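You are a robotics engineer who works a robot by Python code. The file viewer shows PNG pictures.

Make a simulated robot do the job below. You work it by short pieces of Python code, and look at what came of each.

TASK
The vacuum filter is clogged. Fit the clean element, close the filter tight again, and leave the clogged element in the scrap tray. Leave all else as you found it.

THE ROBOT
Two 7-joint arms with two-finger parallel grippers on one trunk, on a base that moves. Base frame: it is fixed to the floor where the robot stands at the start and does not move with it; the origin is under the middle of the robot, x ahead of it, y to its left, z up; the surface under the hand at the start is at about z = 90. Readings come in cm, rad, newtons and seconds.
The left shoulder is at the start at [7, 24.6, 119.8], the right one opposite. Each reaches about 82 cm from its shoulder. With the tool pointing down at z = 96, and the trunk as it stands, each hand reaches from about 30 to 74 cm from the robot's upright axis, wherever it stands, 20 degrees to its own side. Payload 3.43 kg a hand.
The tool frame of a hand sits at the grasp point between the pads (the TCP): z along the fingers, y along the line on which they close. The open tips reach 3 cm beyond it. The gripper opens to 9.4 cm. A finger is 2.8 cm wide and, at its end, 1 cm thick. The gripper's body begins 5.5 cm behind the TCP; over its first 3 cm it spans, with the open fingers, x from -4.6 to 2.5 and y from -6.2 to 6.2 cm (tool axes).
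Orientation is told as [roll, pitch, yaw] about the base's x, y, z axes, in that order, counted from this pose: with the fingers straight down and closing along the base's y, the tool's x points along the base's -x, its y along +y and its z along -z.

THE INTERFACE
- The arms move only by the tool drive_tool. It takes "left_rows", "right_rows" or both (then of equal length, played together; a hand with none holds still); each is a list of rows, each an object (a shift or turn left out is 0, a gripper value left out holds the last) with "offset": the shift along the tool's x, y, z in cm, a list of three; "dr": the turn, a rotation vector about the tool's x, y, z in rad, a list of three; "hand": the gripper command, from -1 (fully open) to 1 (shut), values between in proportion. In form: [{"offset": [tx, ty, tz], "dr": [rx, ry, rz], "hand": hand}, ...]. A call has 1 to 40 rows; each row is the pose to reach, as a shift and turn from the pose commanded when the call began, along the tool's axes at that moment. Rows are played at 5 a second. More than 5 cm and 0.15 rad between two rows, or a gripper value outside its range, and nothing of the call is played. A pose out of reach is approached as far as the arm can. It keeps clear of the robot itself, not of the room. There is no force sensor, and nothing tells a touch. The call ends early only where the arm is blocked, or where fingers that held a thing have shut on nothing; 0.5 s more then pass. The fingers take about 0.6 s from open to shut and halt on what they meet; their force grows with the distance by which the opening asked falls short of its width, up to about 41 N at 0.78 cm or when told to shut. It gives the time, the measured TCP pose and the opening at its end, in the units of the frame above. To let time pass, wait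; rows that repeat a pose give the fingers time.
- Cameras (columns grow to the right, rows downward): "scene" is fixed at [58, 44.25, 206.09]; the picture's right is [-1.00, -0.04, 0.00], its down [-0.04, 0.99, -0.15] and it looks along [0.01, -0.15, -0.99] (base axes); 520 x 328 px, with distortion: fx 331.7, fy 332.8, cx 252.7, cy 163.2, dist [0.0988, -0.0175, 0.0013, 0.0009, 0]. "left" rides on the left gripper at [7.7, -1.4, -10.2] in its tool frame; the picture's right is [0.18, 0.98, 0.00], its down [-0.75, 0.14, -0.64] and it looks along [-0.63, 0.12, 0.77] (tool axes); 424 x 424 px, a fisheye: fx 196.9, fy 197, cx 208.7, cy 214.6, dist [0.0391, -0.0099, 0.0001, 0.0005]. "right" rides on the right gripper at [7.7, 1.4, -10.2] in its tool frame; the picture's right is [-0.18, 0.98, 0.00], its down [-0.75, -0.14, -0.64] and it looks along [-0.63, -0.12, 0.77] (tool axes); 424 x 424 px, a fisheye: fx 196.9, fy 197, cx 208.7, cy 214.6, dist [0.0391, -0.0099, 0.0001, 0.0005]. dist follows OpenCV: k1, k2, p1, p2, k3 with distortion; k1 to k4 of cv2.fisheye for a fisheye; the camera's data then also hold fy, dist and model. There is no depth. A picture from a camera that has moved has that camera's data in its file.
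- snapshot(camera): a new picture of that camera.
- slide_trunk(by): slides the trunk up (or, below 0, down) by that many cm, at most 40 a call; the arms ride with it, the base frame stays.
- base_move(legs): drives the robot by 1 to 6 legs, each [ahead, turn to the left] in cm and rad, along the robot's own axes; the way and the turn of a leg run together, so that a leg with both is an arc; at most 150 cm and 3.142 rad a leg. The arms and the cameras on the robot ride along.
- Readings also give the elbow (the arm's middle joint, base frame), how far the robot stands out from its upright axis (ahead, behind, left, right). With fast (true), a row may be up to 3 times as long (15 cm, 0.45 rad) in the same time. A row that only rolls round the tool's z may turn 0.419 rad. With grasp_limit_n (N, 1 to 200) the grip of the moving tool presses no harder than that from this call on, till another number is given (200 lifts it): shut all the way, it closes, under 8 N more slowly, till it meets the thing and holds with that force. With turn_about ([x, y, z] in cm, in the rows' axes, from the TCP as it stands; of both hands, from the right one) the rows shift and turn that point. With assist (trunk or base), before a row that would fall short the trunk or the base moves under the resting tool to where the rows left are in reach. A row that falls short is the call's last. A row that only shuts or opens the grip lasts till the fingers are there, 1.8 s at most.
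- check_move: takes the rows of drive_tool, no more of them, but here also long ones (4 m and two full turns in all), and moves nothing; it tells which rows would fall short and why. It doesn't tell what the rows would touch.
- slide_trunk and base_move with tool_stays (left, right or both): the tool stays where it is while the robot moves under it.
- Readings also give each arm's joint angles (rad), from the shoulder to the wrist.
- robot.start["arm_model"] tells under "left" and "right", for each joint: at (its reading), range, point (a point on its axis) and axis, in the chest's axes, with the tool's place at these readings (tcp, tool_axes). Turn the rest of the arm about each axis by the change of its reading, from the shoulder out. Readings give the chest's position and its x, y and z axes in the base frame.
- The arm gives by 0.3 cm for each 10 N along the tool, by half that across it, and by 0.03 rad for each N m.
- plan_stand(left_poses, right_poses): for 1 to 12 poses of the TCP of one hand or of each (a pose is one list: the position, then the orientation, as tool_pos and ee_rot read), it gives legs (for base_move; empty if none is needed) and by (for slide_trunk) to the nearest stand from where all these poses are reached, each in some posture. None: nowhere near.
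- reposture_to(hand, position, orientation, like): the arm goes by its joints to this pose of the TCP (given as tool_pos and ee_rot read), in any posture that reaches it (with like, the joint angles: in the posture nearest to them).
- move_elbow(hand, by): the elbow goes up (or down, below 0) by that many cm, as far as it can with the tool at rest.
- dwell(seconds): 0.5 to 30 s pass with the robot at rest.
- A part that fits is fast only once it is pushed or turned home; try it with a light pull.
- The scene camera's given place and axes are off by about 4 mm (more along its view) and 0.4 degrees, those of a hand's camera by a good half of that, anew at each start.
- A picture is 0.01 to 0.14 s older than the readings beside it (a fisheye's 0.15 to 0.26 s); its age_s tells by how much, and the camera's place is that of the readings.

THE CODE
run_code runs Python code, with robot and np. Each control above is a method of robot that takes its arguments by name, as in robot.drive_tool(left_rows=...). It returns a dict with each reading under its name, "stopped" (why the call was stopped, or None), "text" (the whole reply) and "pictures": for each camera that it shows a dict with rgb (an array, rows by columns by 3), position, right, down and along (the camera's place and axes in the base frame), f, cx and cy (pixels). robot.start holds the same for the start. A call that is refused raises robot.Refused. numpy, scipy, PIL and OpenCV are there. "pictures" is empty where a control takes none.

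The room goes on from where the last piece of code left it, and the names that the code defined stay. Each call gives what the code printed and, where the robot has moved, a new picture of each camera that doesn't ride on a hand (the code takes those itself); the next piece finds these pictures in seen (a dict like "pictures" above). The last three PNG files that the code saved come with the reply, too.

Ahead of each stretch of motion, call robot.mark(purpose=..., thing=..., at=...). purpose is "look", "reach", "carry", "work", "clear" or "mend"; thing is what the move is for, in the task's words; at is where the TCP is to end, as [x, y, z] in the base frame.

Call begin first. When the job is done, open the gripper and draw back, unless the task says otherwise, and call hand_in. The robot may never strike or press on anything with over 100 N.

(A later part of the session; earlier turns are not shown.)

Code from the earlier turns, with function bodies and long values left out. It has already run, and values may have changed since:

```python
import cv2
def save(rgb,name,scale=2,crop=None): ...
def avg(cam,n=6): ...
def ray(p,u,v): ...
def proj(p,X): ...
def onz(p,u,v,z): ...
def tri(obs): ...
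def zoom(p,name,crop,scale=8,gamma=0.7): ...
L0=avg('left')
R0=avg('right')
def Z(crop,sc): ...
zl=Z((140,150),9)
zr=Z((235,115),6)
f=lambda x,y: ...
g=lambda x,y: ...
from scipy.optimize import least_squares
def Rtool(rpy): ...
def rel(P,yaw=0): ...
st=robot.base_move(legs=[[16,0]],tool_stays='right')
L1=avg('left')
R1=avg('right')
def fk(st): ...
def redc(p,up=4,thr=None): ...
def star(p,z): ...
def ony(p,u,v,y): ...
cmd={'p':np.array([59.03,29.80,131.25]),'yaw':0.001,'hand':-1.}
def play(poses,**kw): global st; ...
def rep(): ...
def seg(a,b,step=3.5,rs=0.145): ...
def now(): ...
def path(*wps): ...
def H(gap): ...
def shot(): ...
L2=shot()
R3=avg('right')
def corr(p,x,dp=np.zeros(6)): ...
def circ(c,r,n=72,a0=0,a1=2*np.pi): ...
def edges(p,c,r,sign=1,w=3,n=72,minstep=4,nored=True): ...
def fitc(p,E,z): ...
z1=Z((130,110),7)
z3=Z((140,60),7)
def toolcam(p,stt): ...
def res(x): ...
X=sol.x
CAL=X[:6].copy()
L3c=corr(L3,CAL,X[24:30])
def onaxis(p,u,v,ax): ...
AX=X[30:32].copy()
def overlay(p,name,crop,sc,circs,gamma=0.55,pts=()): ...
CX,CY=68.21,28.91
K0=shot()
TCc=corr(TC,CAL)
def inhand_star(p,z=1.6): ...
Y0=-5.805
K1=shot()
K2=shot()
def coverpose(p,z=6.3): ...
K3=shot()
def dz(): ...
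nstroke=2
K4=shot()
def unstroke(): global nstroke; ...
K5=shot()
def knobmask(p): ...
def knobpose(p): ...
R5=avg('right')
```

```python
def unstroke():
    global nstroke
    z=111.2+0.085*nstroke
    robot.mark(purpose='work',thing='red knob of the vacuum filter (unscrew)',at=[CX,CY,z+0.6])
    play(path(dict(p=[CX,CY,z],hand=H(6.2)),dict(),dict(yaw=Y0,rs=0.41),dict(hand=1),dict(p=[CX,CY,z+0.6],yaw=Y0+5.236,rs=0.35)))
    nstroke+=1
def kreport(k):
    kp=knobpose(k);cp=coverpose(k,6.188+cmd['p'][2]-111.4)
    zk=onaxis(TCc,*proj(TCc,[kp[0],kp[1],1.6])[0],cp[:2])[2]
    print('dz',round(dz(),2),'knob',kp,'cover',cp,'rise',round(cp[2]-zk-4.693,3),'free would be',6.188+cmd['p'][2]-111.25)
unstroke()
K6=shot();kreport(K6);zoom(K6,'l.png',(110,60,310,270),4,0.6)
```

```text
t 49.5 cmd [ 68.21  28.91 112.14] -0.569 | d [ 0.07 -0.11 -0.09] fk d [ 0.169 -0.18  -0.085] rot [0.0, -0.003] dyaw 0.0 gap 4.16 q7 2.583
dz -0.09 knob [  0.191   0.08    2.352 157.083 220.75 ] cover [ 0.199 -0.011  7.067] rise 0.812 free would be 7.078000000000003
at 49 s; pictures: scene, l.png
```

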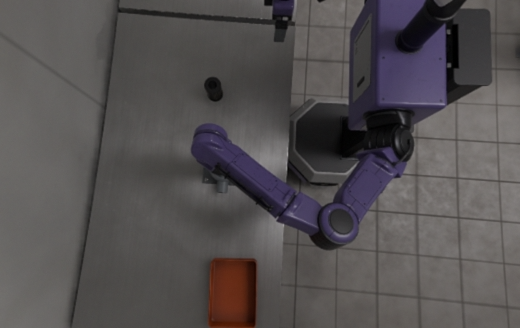

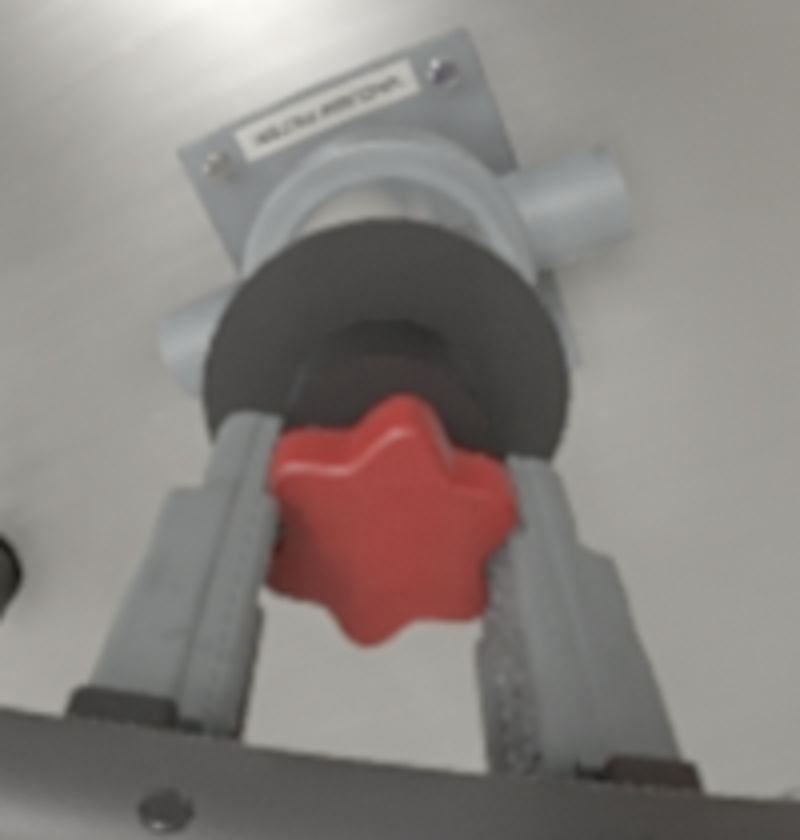

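```python
YK=Y0+5.236
KP=np.array([66.,46.])
robot.mark(purpose='carry',thing='red knob, to the bench beside the filter',at=[*KP,93.9])
play(path(dict(p=[CX,CY,113.2],step=0.6),dict(p=[CX,CY,116.5],step=1.7)))
K7=shot();zoom(K7,'l.png',(130,70,290,240),6,0.5)
R7=avg('right');zoom(R7,'r.png',(314,140,424,260),8)
```

```text
t 50.7 cmd [ 68.21  28.91 116.5 ] -0.569 | d [ 0.11 -0.17 -0.11] fk d [ 0.116 -0.098 -0.108] rot [0.001, -0.001] dyaw -0.002 gap 4.16 q7 2.503
at 51 s; pictures: scene, l.png, r.png
```

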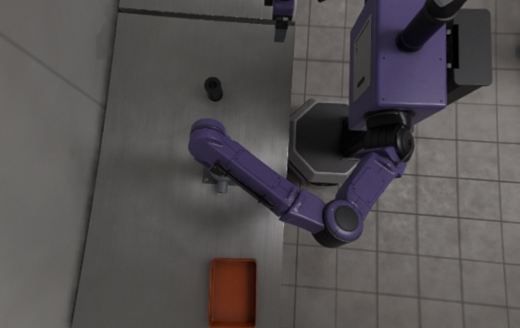

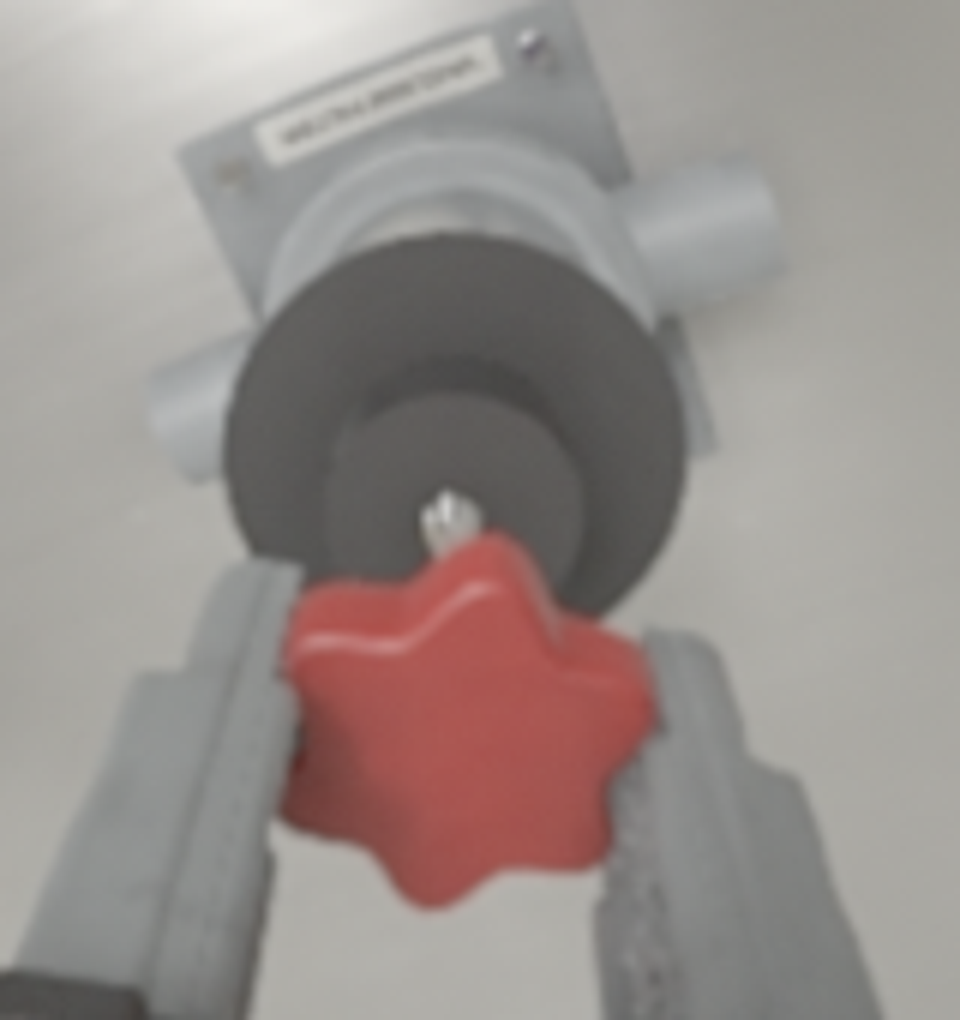

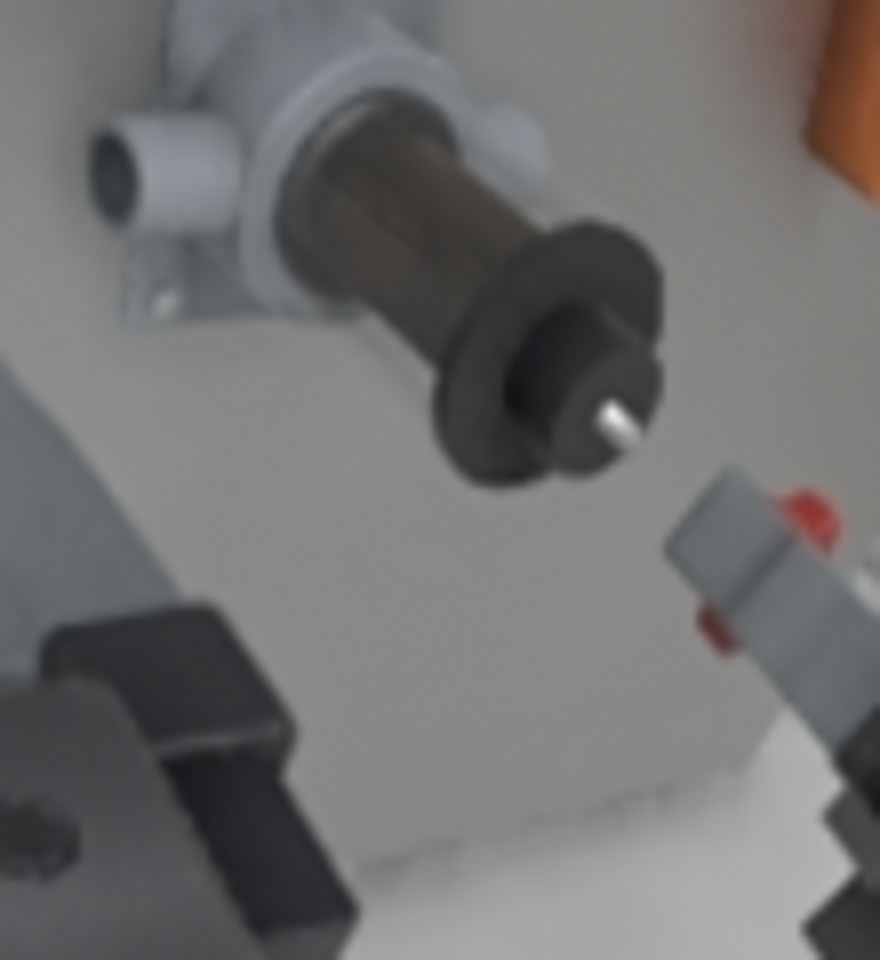

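```python
K7c=corr(K7,CAL);z7=Z((130,70),6);zk4=Z((110,60),4)
L0c=corr(L0,CAL,X[6:12]);L1c=corr(L1,CAL,X[12:18]);L2c=corr(L2,CAL,X[18:24])
print('label',tri([(L0c,*zl(477,187)),(L1c,*z1(508,46)),(K7c,*z7(381,102)),(corr(K2,CAL),*zk4(328,113))]))
print('c1',tri([(L0c,*zl(305,120)),(L3c,*z3(842,290)),(K7c,*z7(177,150)),(corr(K1,CAL),*zk4(610,152)),(corr(K2,CAL),*zk4(173,153))]))
cp=coverpose(K7,11.4);print(cp)
q=dict(TCc);q['rgb']=K7['rgb']
for dzz in (2.2,2.4,2.6,2.8):
    E=edges(q,[cp[0],cp[1],cp[2]-dzz],2.1,sign=-1,w=2.5,minstep=1.5);print(dzz,fitc(q,E,cp[2]-dzz))
zoom(L1,'l.png',(72,125,122,175),18,0.5)
overlay(K7c,'l2.png',(130,70,290,240),6,[([*AX,105],4.3),([*AX,105.1],2.1),([*AX,107.4],2.1),([*AX,107.4],.4),([*AX,108.7],.4)],0.45)
```

```text
label (array([61.901, 29.074, 90.612]), [0.02, 0.02, 0.07, 0.06])
c1 (array([60.665, 23.172, 90.337]), [0.19, 0.14, 0.04, 0.15, 0.15])
[ 0.055 -0.099 11.001]
2.2 (array([-0.111, -0.074,  2.24 ]), np.float64(0.015678692154906138), 45)
2.4 (array([-0.038, -0.075,  2.224]), np.float64(0.015178838711547904), 47)
2.6 (array([ 0.044, -0.091,  2.201]), np.float64(0.016678590057327636), 46)
2.8 (array([ 0.129, -0.102,  2.178]), np.float64(0.017127692366876168), 45)
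at 51 s; pictures: l.png, l2.png
```

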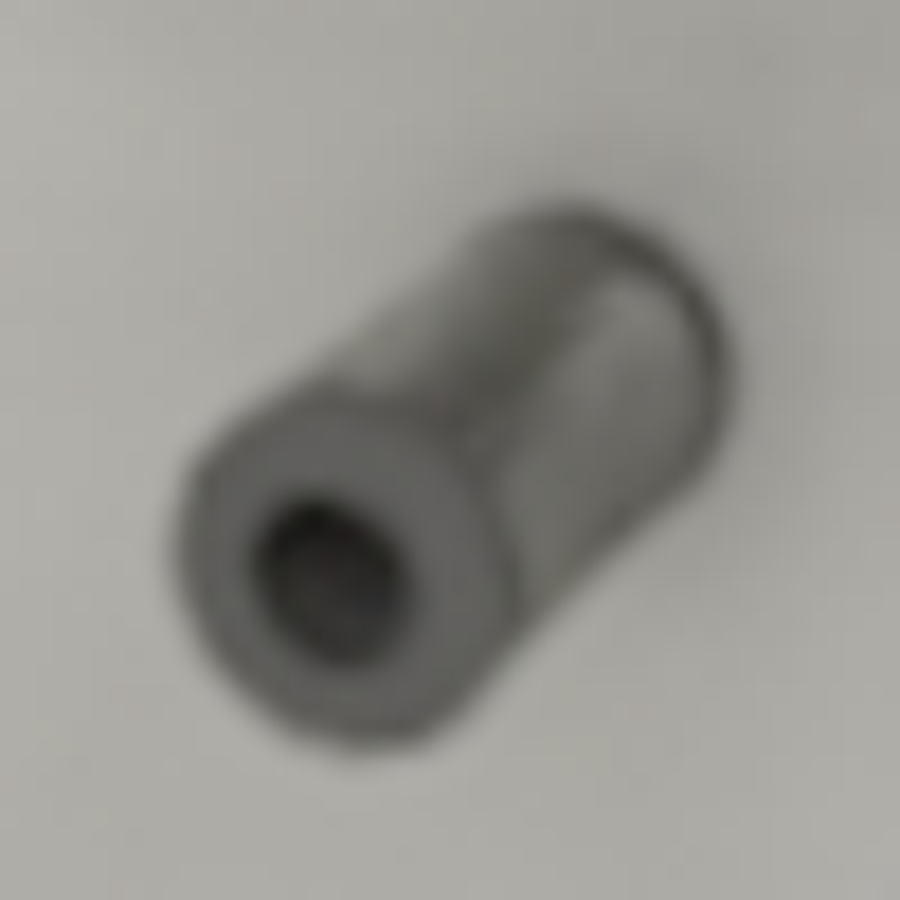

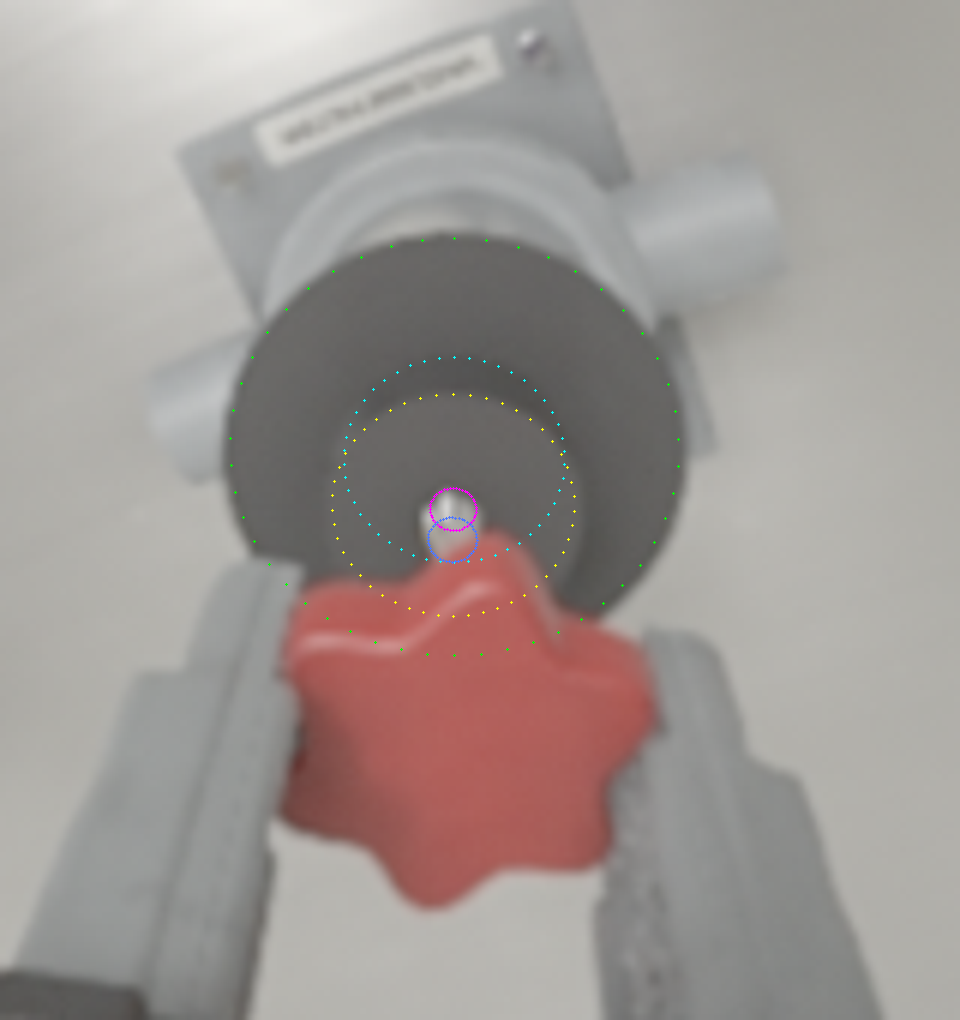

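```python
from math import comb
def bez(a,ctrl,yaw=None,hand=None,step=3.2,rs=0.145,ease=0.55,yw=(0,1),hw=(0,1)):
    P=np.array([a[0]]+[np.array(c,float) for c in ctrl]);n=len(P)-1
    t=np.linspace(0,1,400);B=sum(comb(n,i)*((1-t)**(n-i)*t**i)[:,None]*P[i] for i in range(n+1))
    s=np.r_[0,np.cumsum(np.linalg.norm(np.diff(B,axis=0),axis=1))]
    yaw=a[1] if yaw is None else yaw;hand=a[2] if hand is None else hand
    N=int(np.ceil(max(s[-1]/min(step,4.9/(1+ease)),abs(yaw-a[1])/rs/(yw[1]-yw[0]))));out=[]
    for k in range(1,N+1):
        u=k/N;w=u-ease*np.sin(2*np.pi*u)/(2*np.pi)
        out.append((np.array([np.interp(w*s[-1],s,B[:,j]) for j in range(3)]),a[1]+(yaw-a[1])*np.clip((u-yw[0])/(yw[1]-yw[0]),0,1),a[2]+(hand-a[2])*np.clip((u-hw[0])/(hw[1]-hw[0]),0,1)))
    return out
def ext(ps,*wps):
    a=ps[-1] if ps else now();out=list(ps)
    for w in wps:
        b=(np.array(w.get('p',a[0]),float),w.get('yaw',a[1]),w.get('hand',a[2]))
        out+=seg(a,b,w.get('step',3.5),w.get('rs',0.145));a=b
    return out
KP=np.array([58.,42.])
robot.mark(purpose='carry',thing='red knob, to the bench beside the filter',at=[*KP,93.6])
ps=ext(bez(now(),[[*KP,118],[*KP,108],[*KP,94.4]]),dict(p=[*KP,93.6],step=0.4))
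play(ps)
K8=shot();print(knobpose(K7),knobpose(K8));zoom(K8,'l.png',(60,70,330,280),4,0.6)
```

```text
t 53.8 cmd [58.  42.  93.6] -0.569 | d [0.17 0.07 0.  ] fk d [ 0.185 -0.02   0.003] rot [0.001, 0.001] dyaw -0.002 gap 4.16 q7 2.543
[  0.15    0.076   2.328 157.417 220.75 ] [  0.094   0.075   2.302 159.083 220.75 ]
at 54 s; pictures: scene, l.png
```

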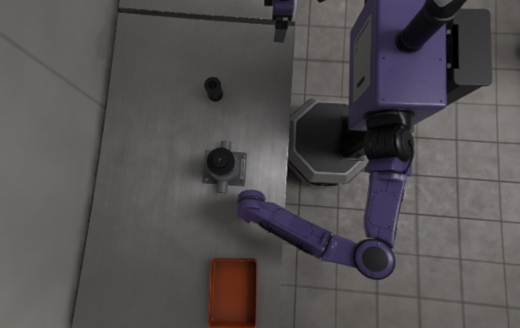

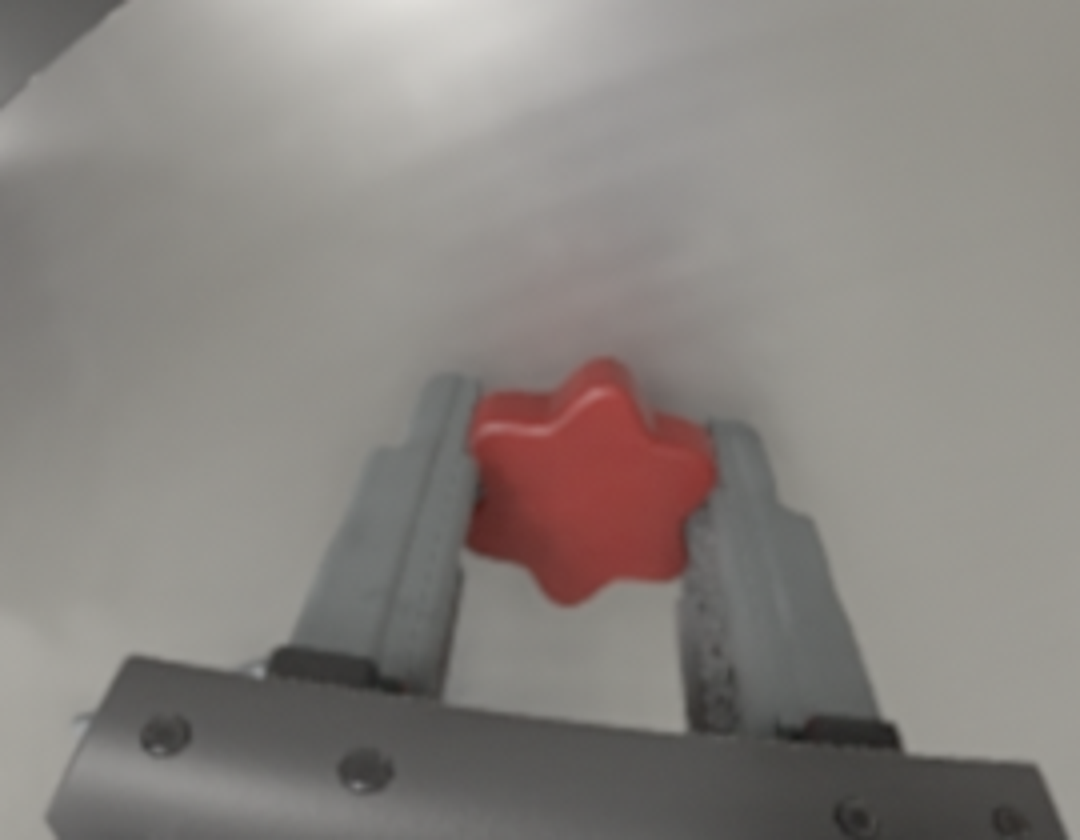

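```python
robot.mark(purpose='clear',thing='red knob',at=[*KP,98])
play(path(dict(hand=H(5.2)),dict(hand=H(6.4))))
K9=shot();print(knobpose(K9));zoom(K9,'l0.png',(110,110,310,270),4,0.6)
YC=-1.0
robot.mark(purpose='reach',thing='filter cover (clear bowl), by its neck',at=[CX,CY,108.6])
play(bez(now(),[[*KP,108],[*KP,122],[CX,CY,122],[CX,CY,112]],yaw=YC,hand=H(7.0)))
C0=shot();print(coverpose(C0,6.9));zoom(C0,'l.png',(110,60,310,270),4,0.6)
```

```text
t 54.7 cmd [58.  42.  93.6] -0.569 | d [ 0.18  0.09 -0.04] fk d [ 0.163  0.003 -0.06 ] rot [0.001, 0.001] dyaw -0.002 gap 6.47 q7 2.543
[  0.088   0.015   2.314 158.75  220.583]
t 58.0 cmd [ 68.21  28.91 112.  ] -1.0 | d [ 0.03 -0.02  0.06] fk d [ 0.135 -0.082 -0.014] rot [-0.001, 0.003] dyaw 0.004 gap 7.07 q7 2.15
[ 0.101 -0.113  7.042]
at 58 s; pictures: scene, l0.png, l.png
```

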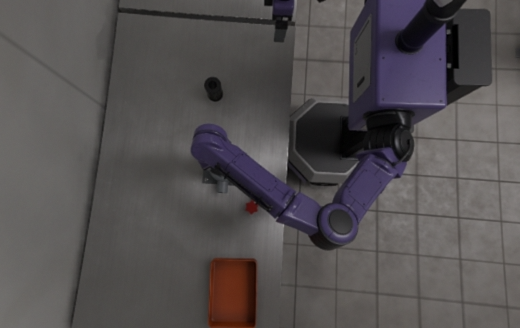

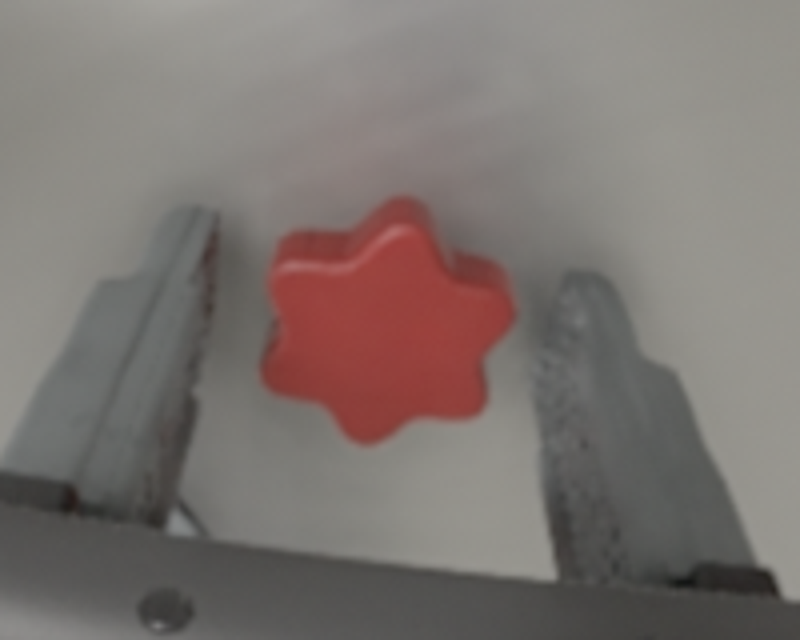

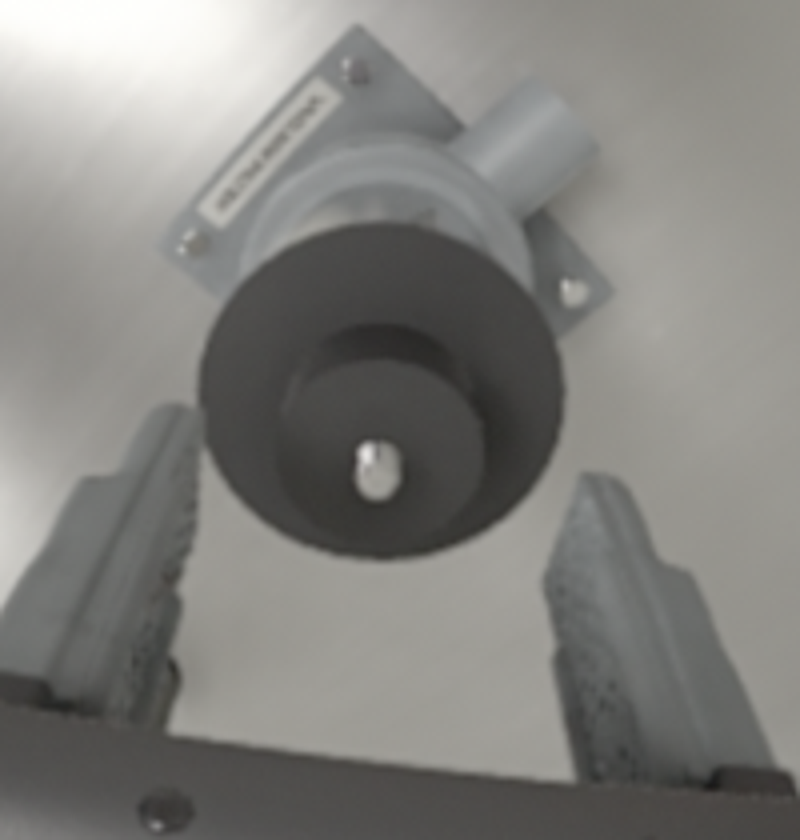

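```python
FX,FY=68.13,28.86
robot.mark(purpose='reach',thing='filter cover (clear bowl), by its neck',at=[FX,FY,108.6])
play(path(dict(p=[FX,FY,108.6],step=1.2,hand=H(6.2)),dict(hand=1)))
C1=shot();print(coverpose(C1,3.6))
CPL=np.array([57.,15.])
robot.mark(purpose='carry',thing='filter cover, off the rod',at=[FX,FY,125])
play(path(dict(p=[FX,FY,109.8],step=0.4)))
C2=shot();print(coverpose(C2,3.6));zoom(C2,'l.png',(110,60,310,270),4,0.6)
R2=avg('right');zoom(R2,'r.png',(314,125,424,245),8)
```

```text
t 59.8 cmd [ 68.13  28.86 108.6 ] -1.0 | d [-0.11 -0.01  0.09] fk d [ 0.144 -0.108  0.056] rot [0.003, 0.003] dyaw -0.001 gap 4.25 q7 2.211
[ 0.112 -0.006  3.576]
t 60.9 cmd [ 68.13  28.86 109.8 ] -1.0 | d [-0.04 -0.04 -0.15] fk d [0.144 0.042 0.084] rot [0.001, 0.003] dyaw 0.001 gap 4.25 q7 2.192
[ 0.116 -0.004  3.573]
at 61 s; pictures: scene, l.png, r.png
```

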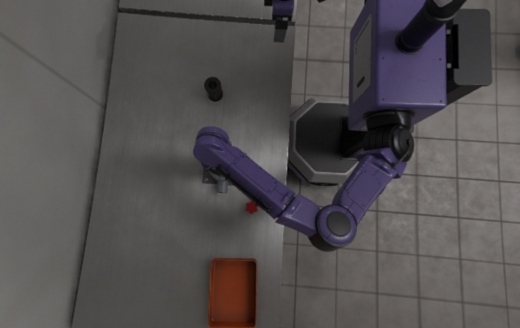

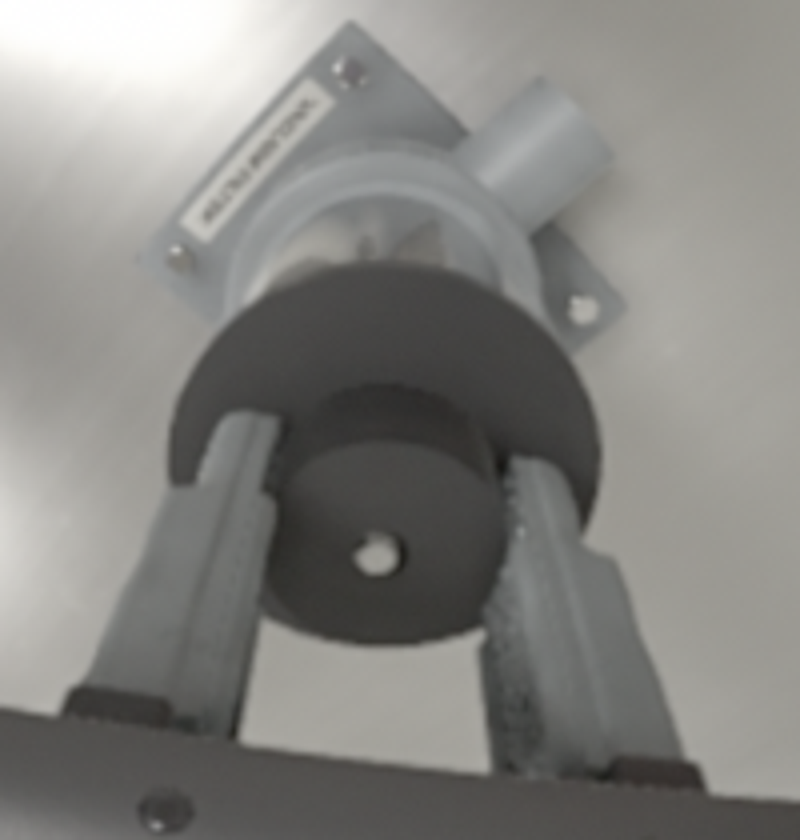

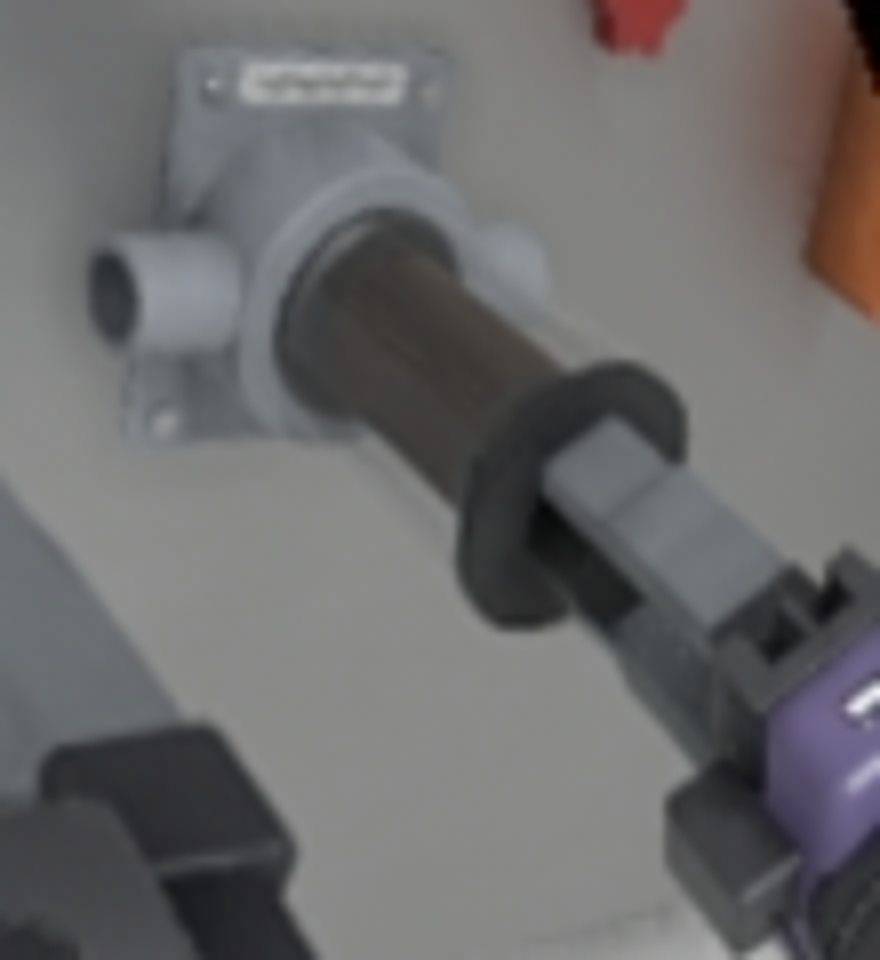

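```python
play(path(dict(p=[FX,FY,113],step=1.1),dict(p=[FX,FY,125.5],step=3.2)))
C3=shot();print(coverpose(C3,3.6));zoom(C3,'l.png',(110,60,310,270),4,0.6)
R3b=avg('right',10);zoom(R3b,'r.png',(314,125,424,265),7)
print(st['text'])
```

```text
t 63.0 cmd [ 68.13  28.86 125.5 ] -1.0 | d [ 0.09  0.11 -0.05] fk d [0.11  0.111 0.017] rot [0.001, 0.003] dyaw 0.001 gap 4.25 q7 1.868
[ 0.116 -0.01   3.586]
t: 63.0
left_tool_pos: [68.22, 28.97, 125.45]
left_ee_rot: [0.001, 0.003, -0.999]
left_finger_gap: 4.25
left_joint angles: [2.419, 0.77, 1.051, 1.396, 1.311, 2.243, 1.868]
left_elbow: [38.75, 42.76, 135.6]
right_tool_pos: [52.69, -7.75, 124.26]
right_ee_rot: [0.001, 0.0, 0.0]
right_finger_gap: 9.42
right_joint angles: [2.962, 0.339, 0.787, 1.892, 0.122, -1.646, 1.349]
right_elbow: [30.22, -32.37, 147.17]
left joints allow a turn about the tool's z of: [4.887, -1.222]
trunk travel left (down, up): [-77.8, 6.2]
robot x, y, heading: [15.75, 0.01, 0.002]
stands out: [57.7, 27.2, 50.7, 39.4]
chest position: [16.0, 0.1, 119.82]
chest axes: [[1.0, 0.0, -0.0004], [0.0, 1.0, -0.0003], [0.0004, 0.0003, 1.0]]
at 63 s; pictures: scene, l.png, r.png
```

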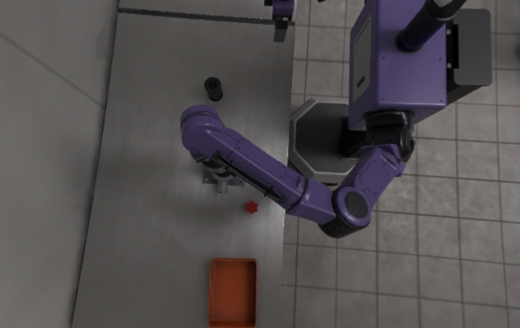

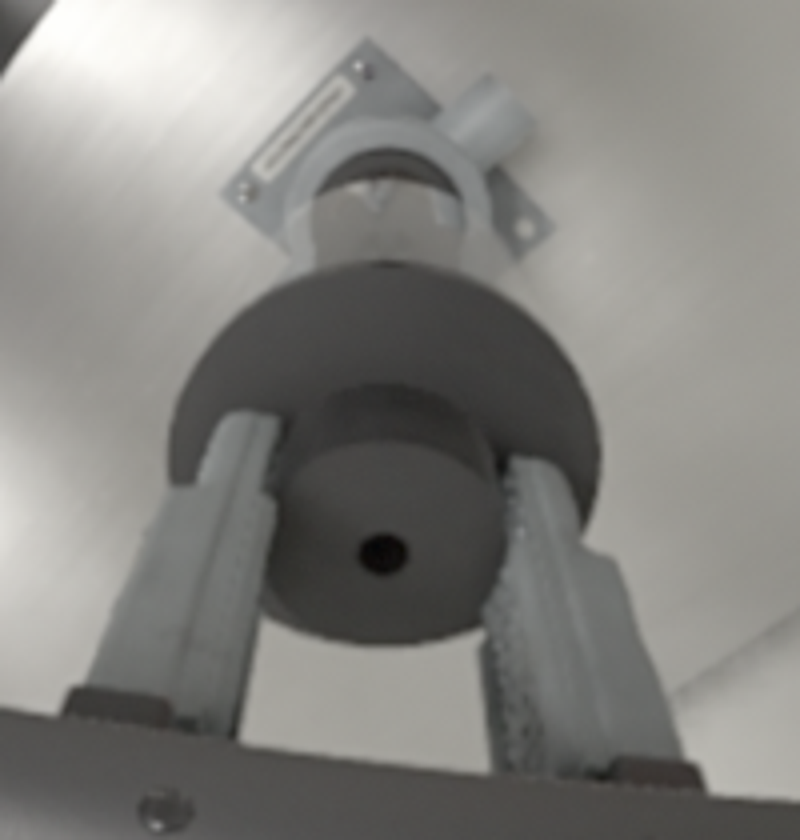

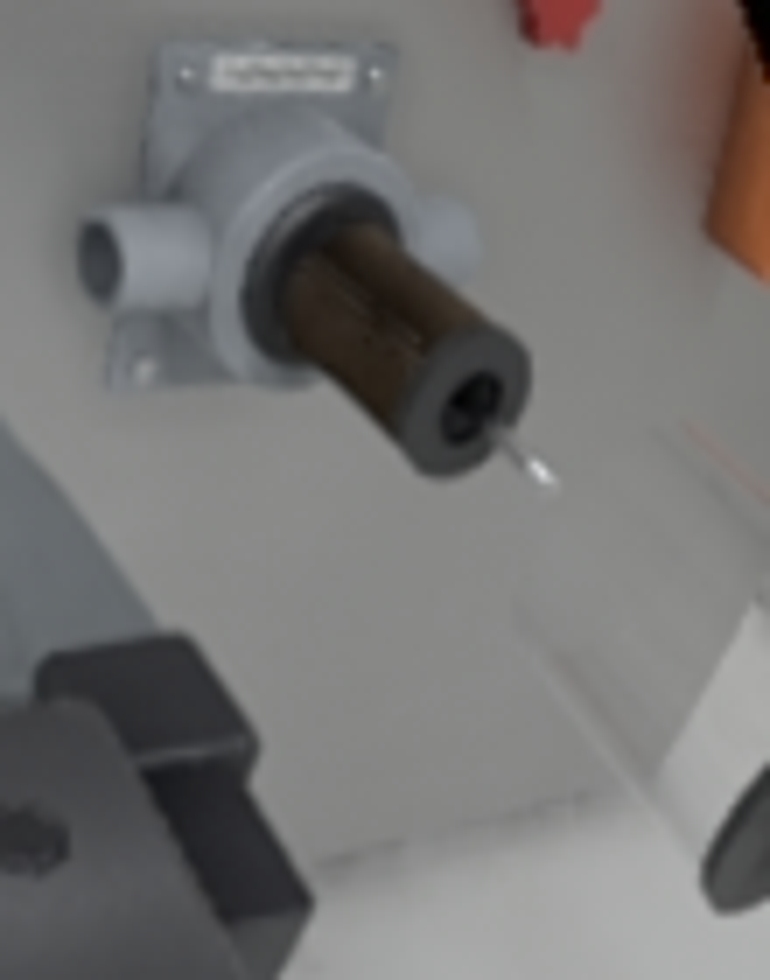

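```python
zr8=Z((314,115),8);zr7=Z((314,125),7);zr8b=Z((314,140),8)
print('rod top',C0['st']['left_tool_pos'][2]-onaxis(TCc,*zk4(378,481),[0.1,-0.11])[2])
robs=[(R3,[61.9,29.07,90.6],zr8(323,163)),(R3,[*AX,104.95],zr8(548,554)),(R7,[*AX,107.55],zr8b(607,411)),(R3,[*AX,110.0],zr8(659,668))]
Rref=dict(R3)
def rres(x):
    r=list(x[:3]/.25)+list(x[3:]/.0045)
    for p,P,uv in robs: r+=list((proj(corr(Rref,x),P)[0]-uv)/.4)
    return np.array(r)
s2=least_squares(rres,np.zeros(6));RCAL=s2.x;print(RCAL,s2.fun)
def rc(p): q=corr(Rref,RCAL);q['rgb']=p['rgb'];return q
Rc=rc(R3b)
print('elem top',onaxis(Rc,*zr7(472,405),AX),'rod',onaxis(Rc,*zr7(552,485),AX),'bowl bottom',onaxis(Rc,*zr7(588,513),AX))
overlay(Rc,'r.png',(314,125,424,265),7,[([*AX,95],5.1),([*AX,95],4.0),([*AX,103.6],2.7),([*AX,111.5],4.3)],0.8)
q=dict(TCc);q['rgb']=C3['rgb']
overlay(q,'l.png',(140,70,280,180),7,[([0.11,0,12.5],4.3),([0.11,0,13.5],4.3),([0.11,0,14.5],4.3)],1.0)
zl18=Z((72,125),18)
print('new',tri([(L1c,*zl18(332,583)),(rc(R0),*zr(189,512))]))
```

```text
rod top 108.61568235202718
[ 0.009  0.248  0.049 -0.002 -0.     0.004] [ 0.038  0.992  0.197 -0.377 -0.03   0.824  0.211 -0.561  0.766  1.509
 -0.687  0.171 -0.289 -0.839]
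elem top [ 68.154  28.966 104.286] rod [ 68.2    28.936 108.692] bowl bottom [ 68.039  29.04  110.359]
new (array([73.329,  1.894, 98.409]), [0.15, 0.15])
at 63 s; pictures: r.png, l.png
```

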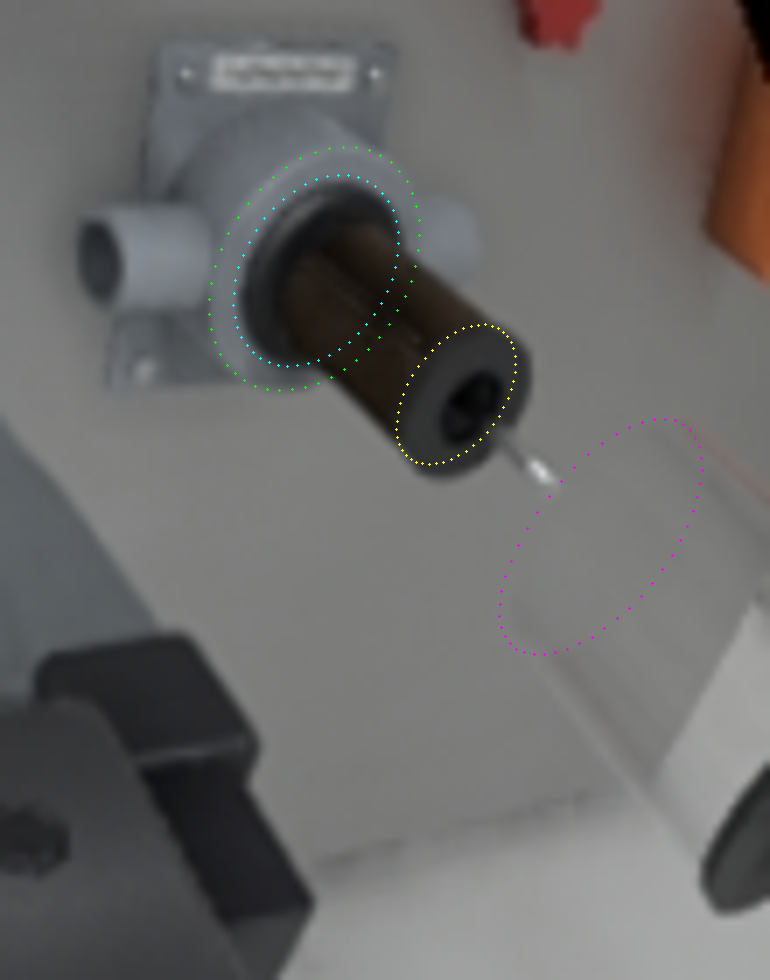

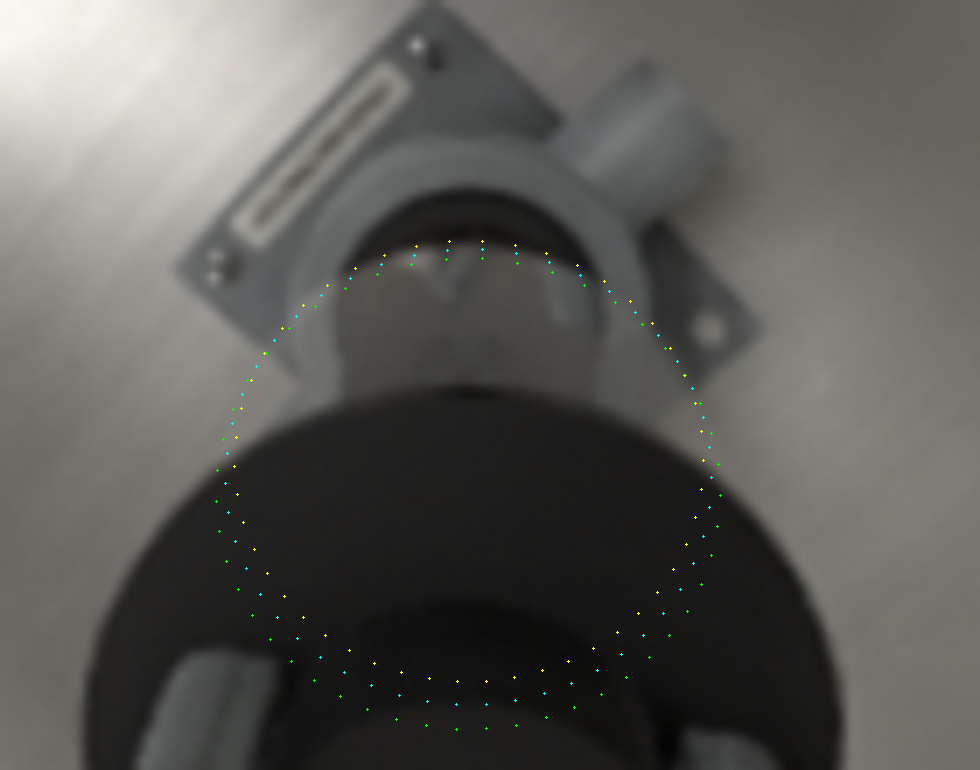

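```python
d=(R3b['rgb']/R3b['rgb'][100:130,200:300].mean()-R1['rgb']/R1['rgb'][100:130,200:300].mean()).mean(2)
q=dict(Rc);q['rgb']=np.repeat(np.clip(128+(d-np.median(d[205:215,340:360]))*900,0,255)[...,None],3,2)
overlay(q,'r.png',(354,165,424,255),11,[([*AX,111.8],4.3)],1)
q=dict(Rc);q['rgb']=np.clip((R3b['rgb']-60)*2.5,0,255)
overlay(q,'r2.png',(324,125,394,195),13,[([*AX,95],5.1),([*AX,90.6],5.1),([*AX,95],3.8)],1)
q=dict(L0c);q['rgb']=np.clip((L0['rgb']-60)*2.5,0,255)
overlay(q,'l.png',(155,160,225,220),13,[([*AX,95],5.1),([*AX,90.6],5.1),([*AX,95],3.8)],1)
```

```text
at 63 s; pictures: r.png, r2.png, l.png
```

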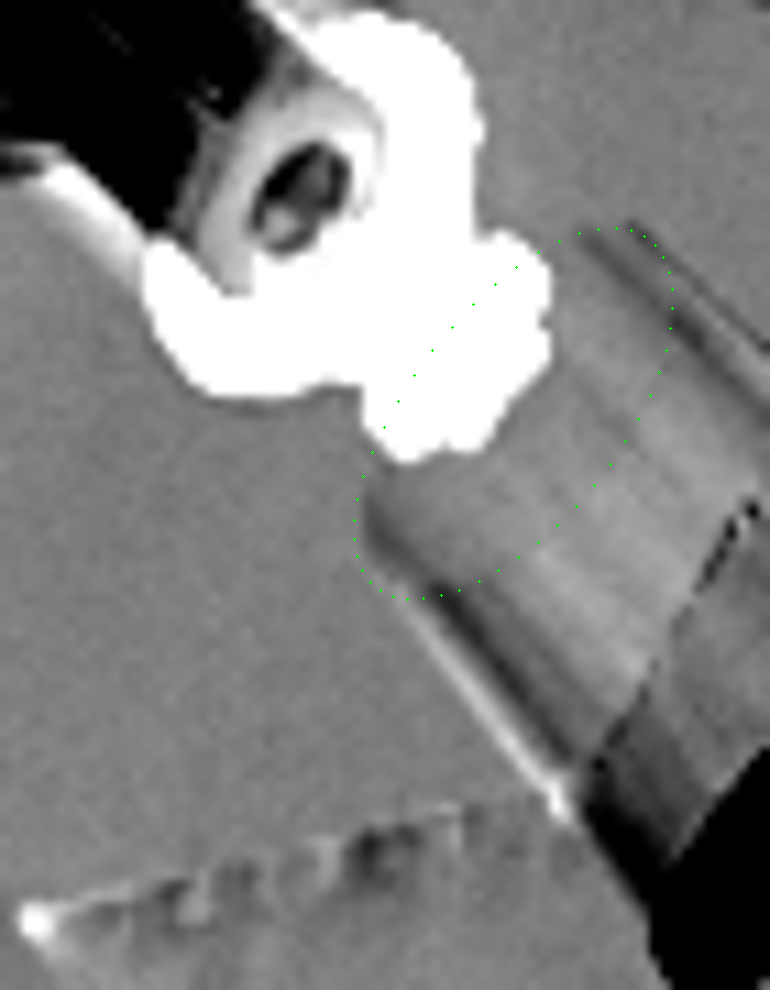

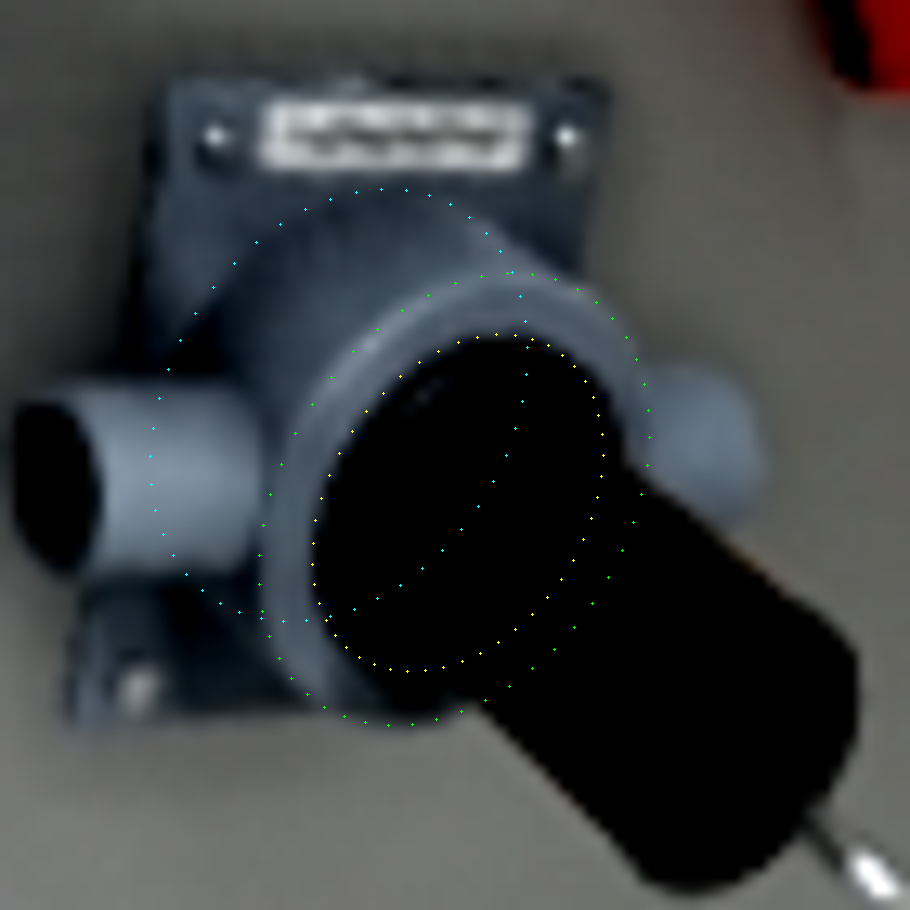

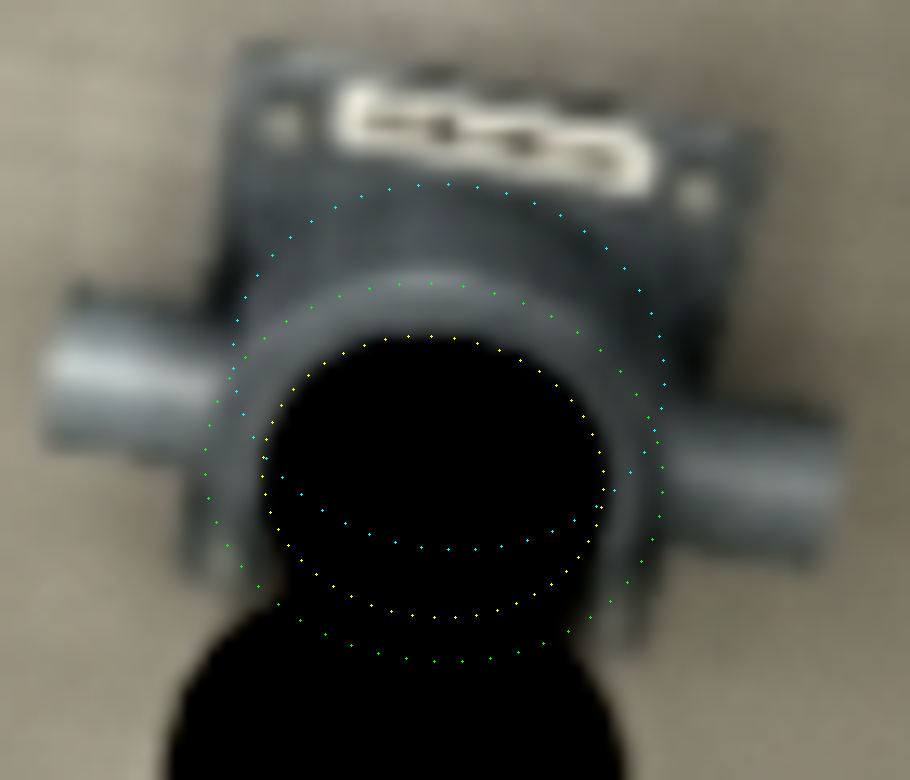

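```python
def chk(ps):
    R=Rtool([0,0,cmd['yaw']])
    rows=[{'offset':[float(x) for x in R.T@(np.array(p)-cmd['p'])],'dr':[0,0,float(-(y-cmd['yaw']))],'hand':float(h)} for p,y,h in ps]
    t=robot.check_move(left_rows=rows)['text'];print(t);return t.startswith('every')
ps=ext(bez(now(),[[*CPL,127],[*CPL,122],[*CPL,104.4]]),dict(p=[*CPL,103.5],step=0.45))
if chk(ps):
    robot.mark(purpose='carry',thing='filter cover, to the bench beside the filter',at=[*CPL,103.5])
    play(ps)
C4=shot();print(coverpose(C4,3.6));zoom(C4,'l.png',(110,60,310,270),4,0.6)
zoom(avg('right'),'r.png',(234,85,424,245),5)
```

```text
every row is in reach
t 66.0 cmd [ 57.   15.  103.5] -1.0 | d [-0.02 -0.02  0.11] fk d [-0.023 -0.095  0.241] rot [0.001, 0.001] dyaw 0.001 gap 4.25 q7 2.84
[ 0.123 -0.007  3.565]
at 66 s; pictures: scene, l.png, r.png
```

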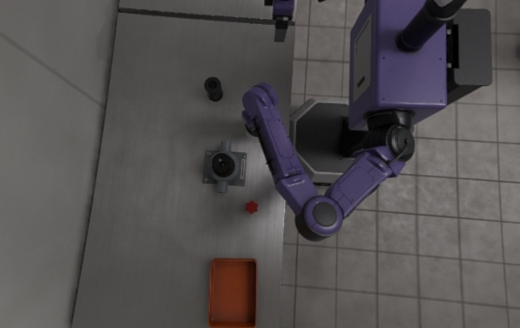

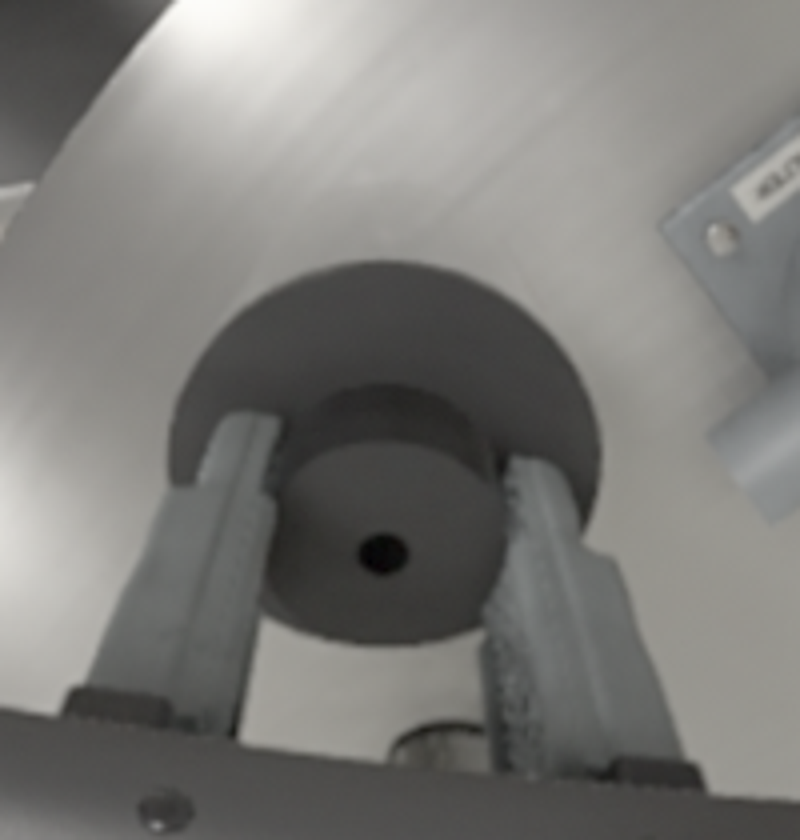

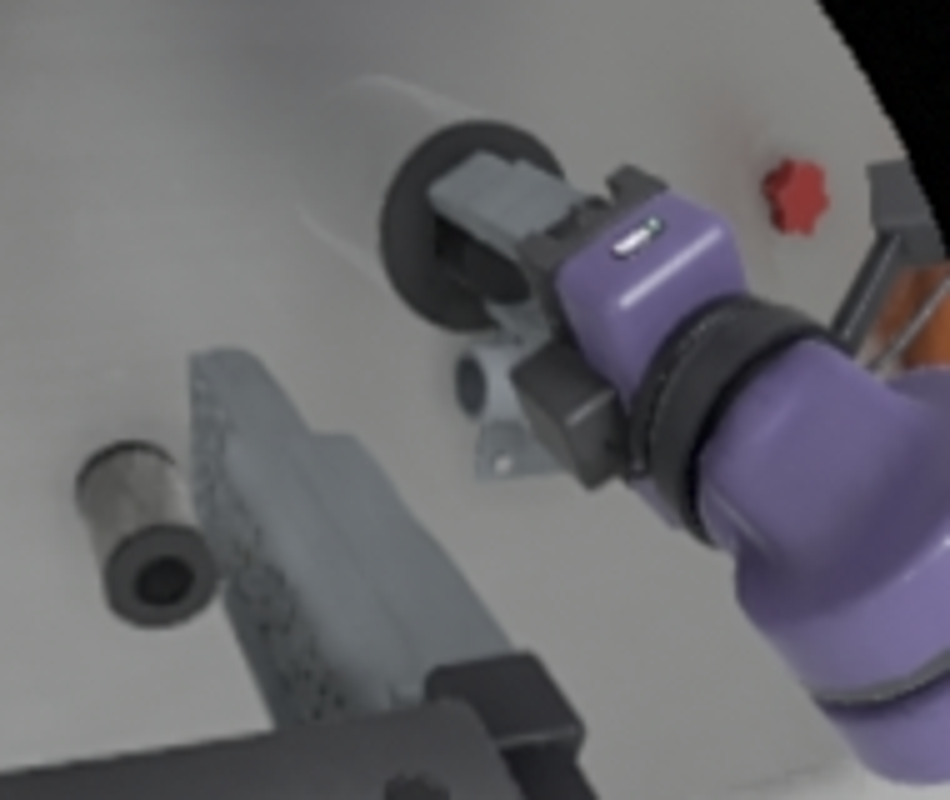

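```python
robot.mark(purpose='clear',thing='filter cover',at=[*CPL,108])
play(path(dict(p=[*CPL,103.65],hand=H(5.6)),dict(hand=H(7.0))))
C5=shot();print(coverpose(C5,3.6))
YE=-1.6
robot.mark(purpose='reach',thing='clogged element',at=[FX,FY,104.4])
play(bez(now(),[[*CPL,115],[*CPL,121],[68.2,28.9,122],[68.2,28.9,110]],yaw=YE,hand=H(8.0),yw=(0.1,1)))
E0=shot();zoom(E0,'l.png',(130,60,290,220),6,0.5)
RE0=avg('right',10);zoom(RE0,'r.png',(284,105,424,225),7)
```

```text
t 66.5 cmd [ 57.    15.   103.65] -1.0 | d [ 0.12 -0.05 -0.27] fk d [ 0.093  0.021 -0.001] rot [0.003, 0.003] dyaw 0.001 gap 7.06 q7 2.84
[ 0.074 -0.022  3.64 ]
t 69.3 cmd [ 68.2  28.9 110. ] -1.6 | d [ 0.09 -0.1  -0.04] fk d [ 0.148 -0.102  0.039] rot [-0.002, -0.002] dyaw 0.0 gap 7.94 q7 1.588
at 69 s; pictures: scene, l.png, r.png
```

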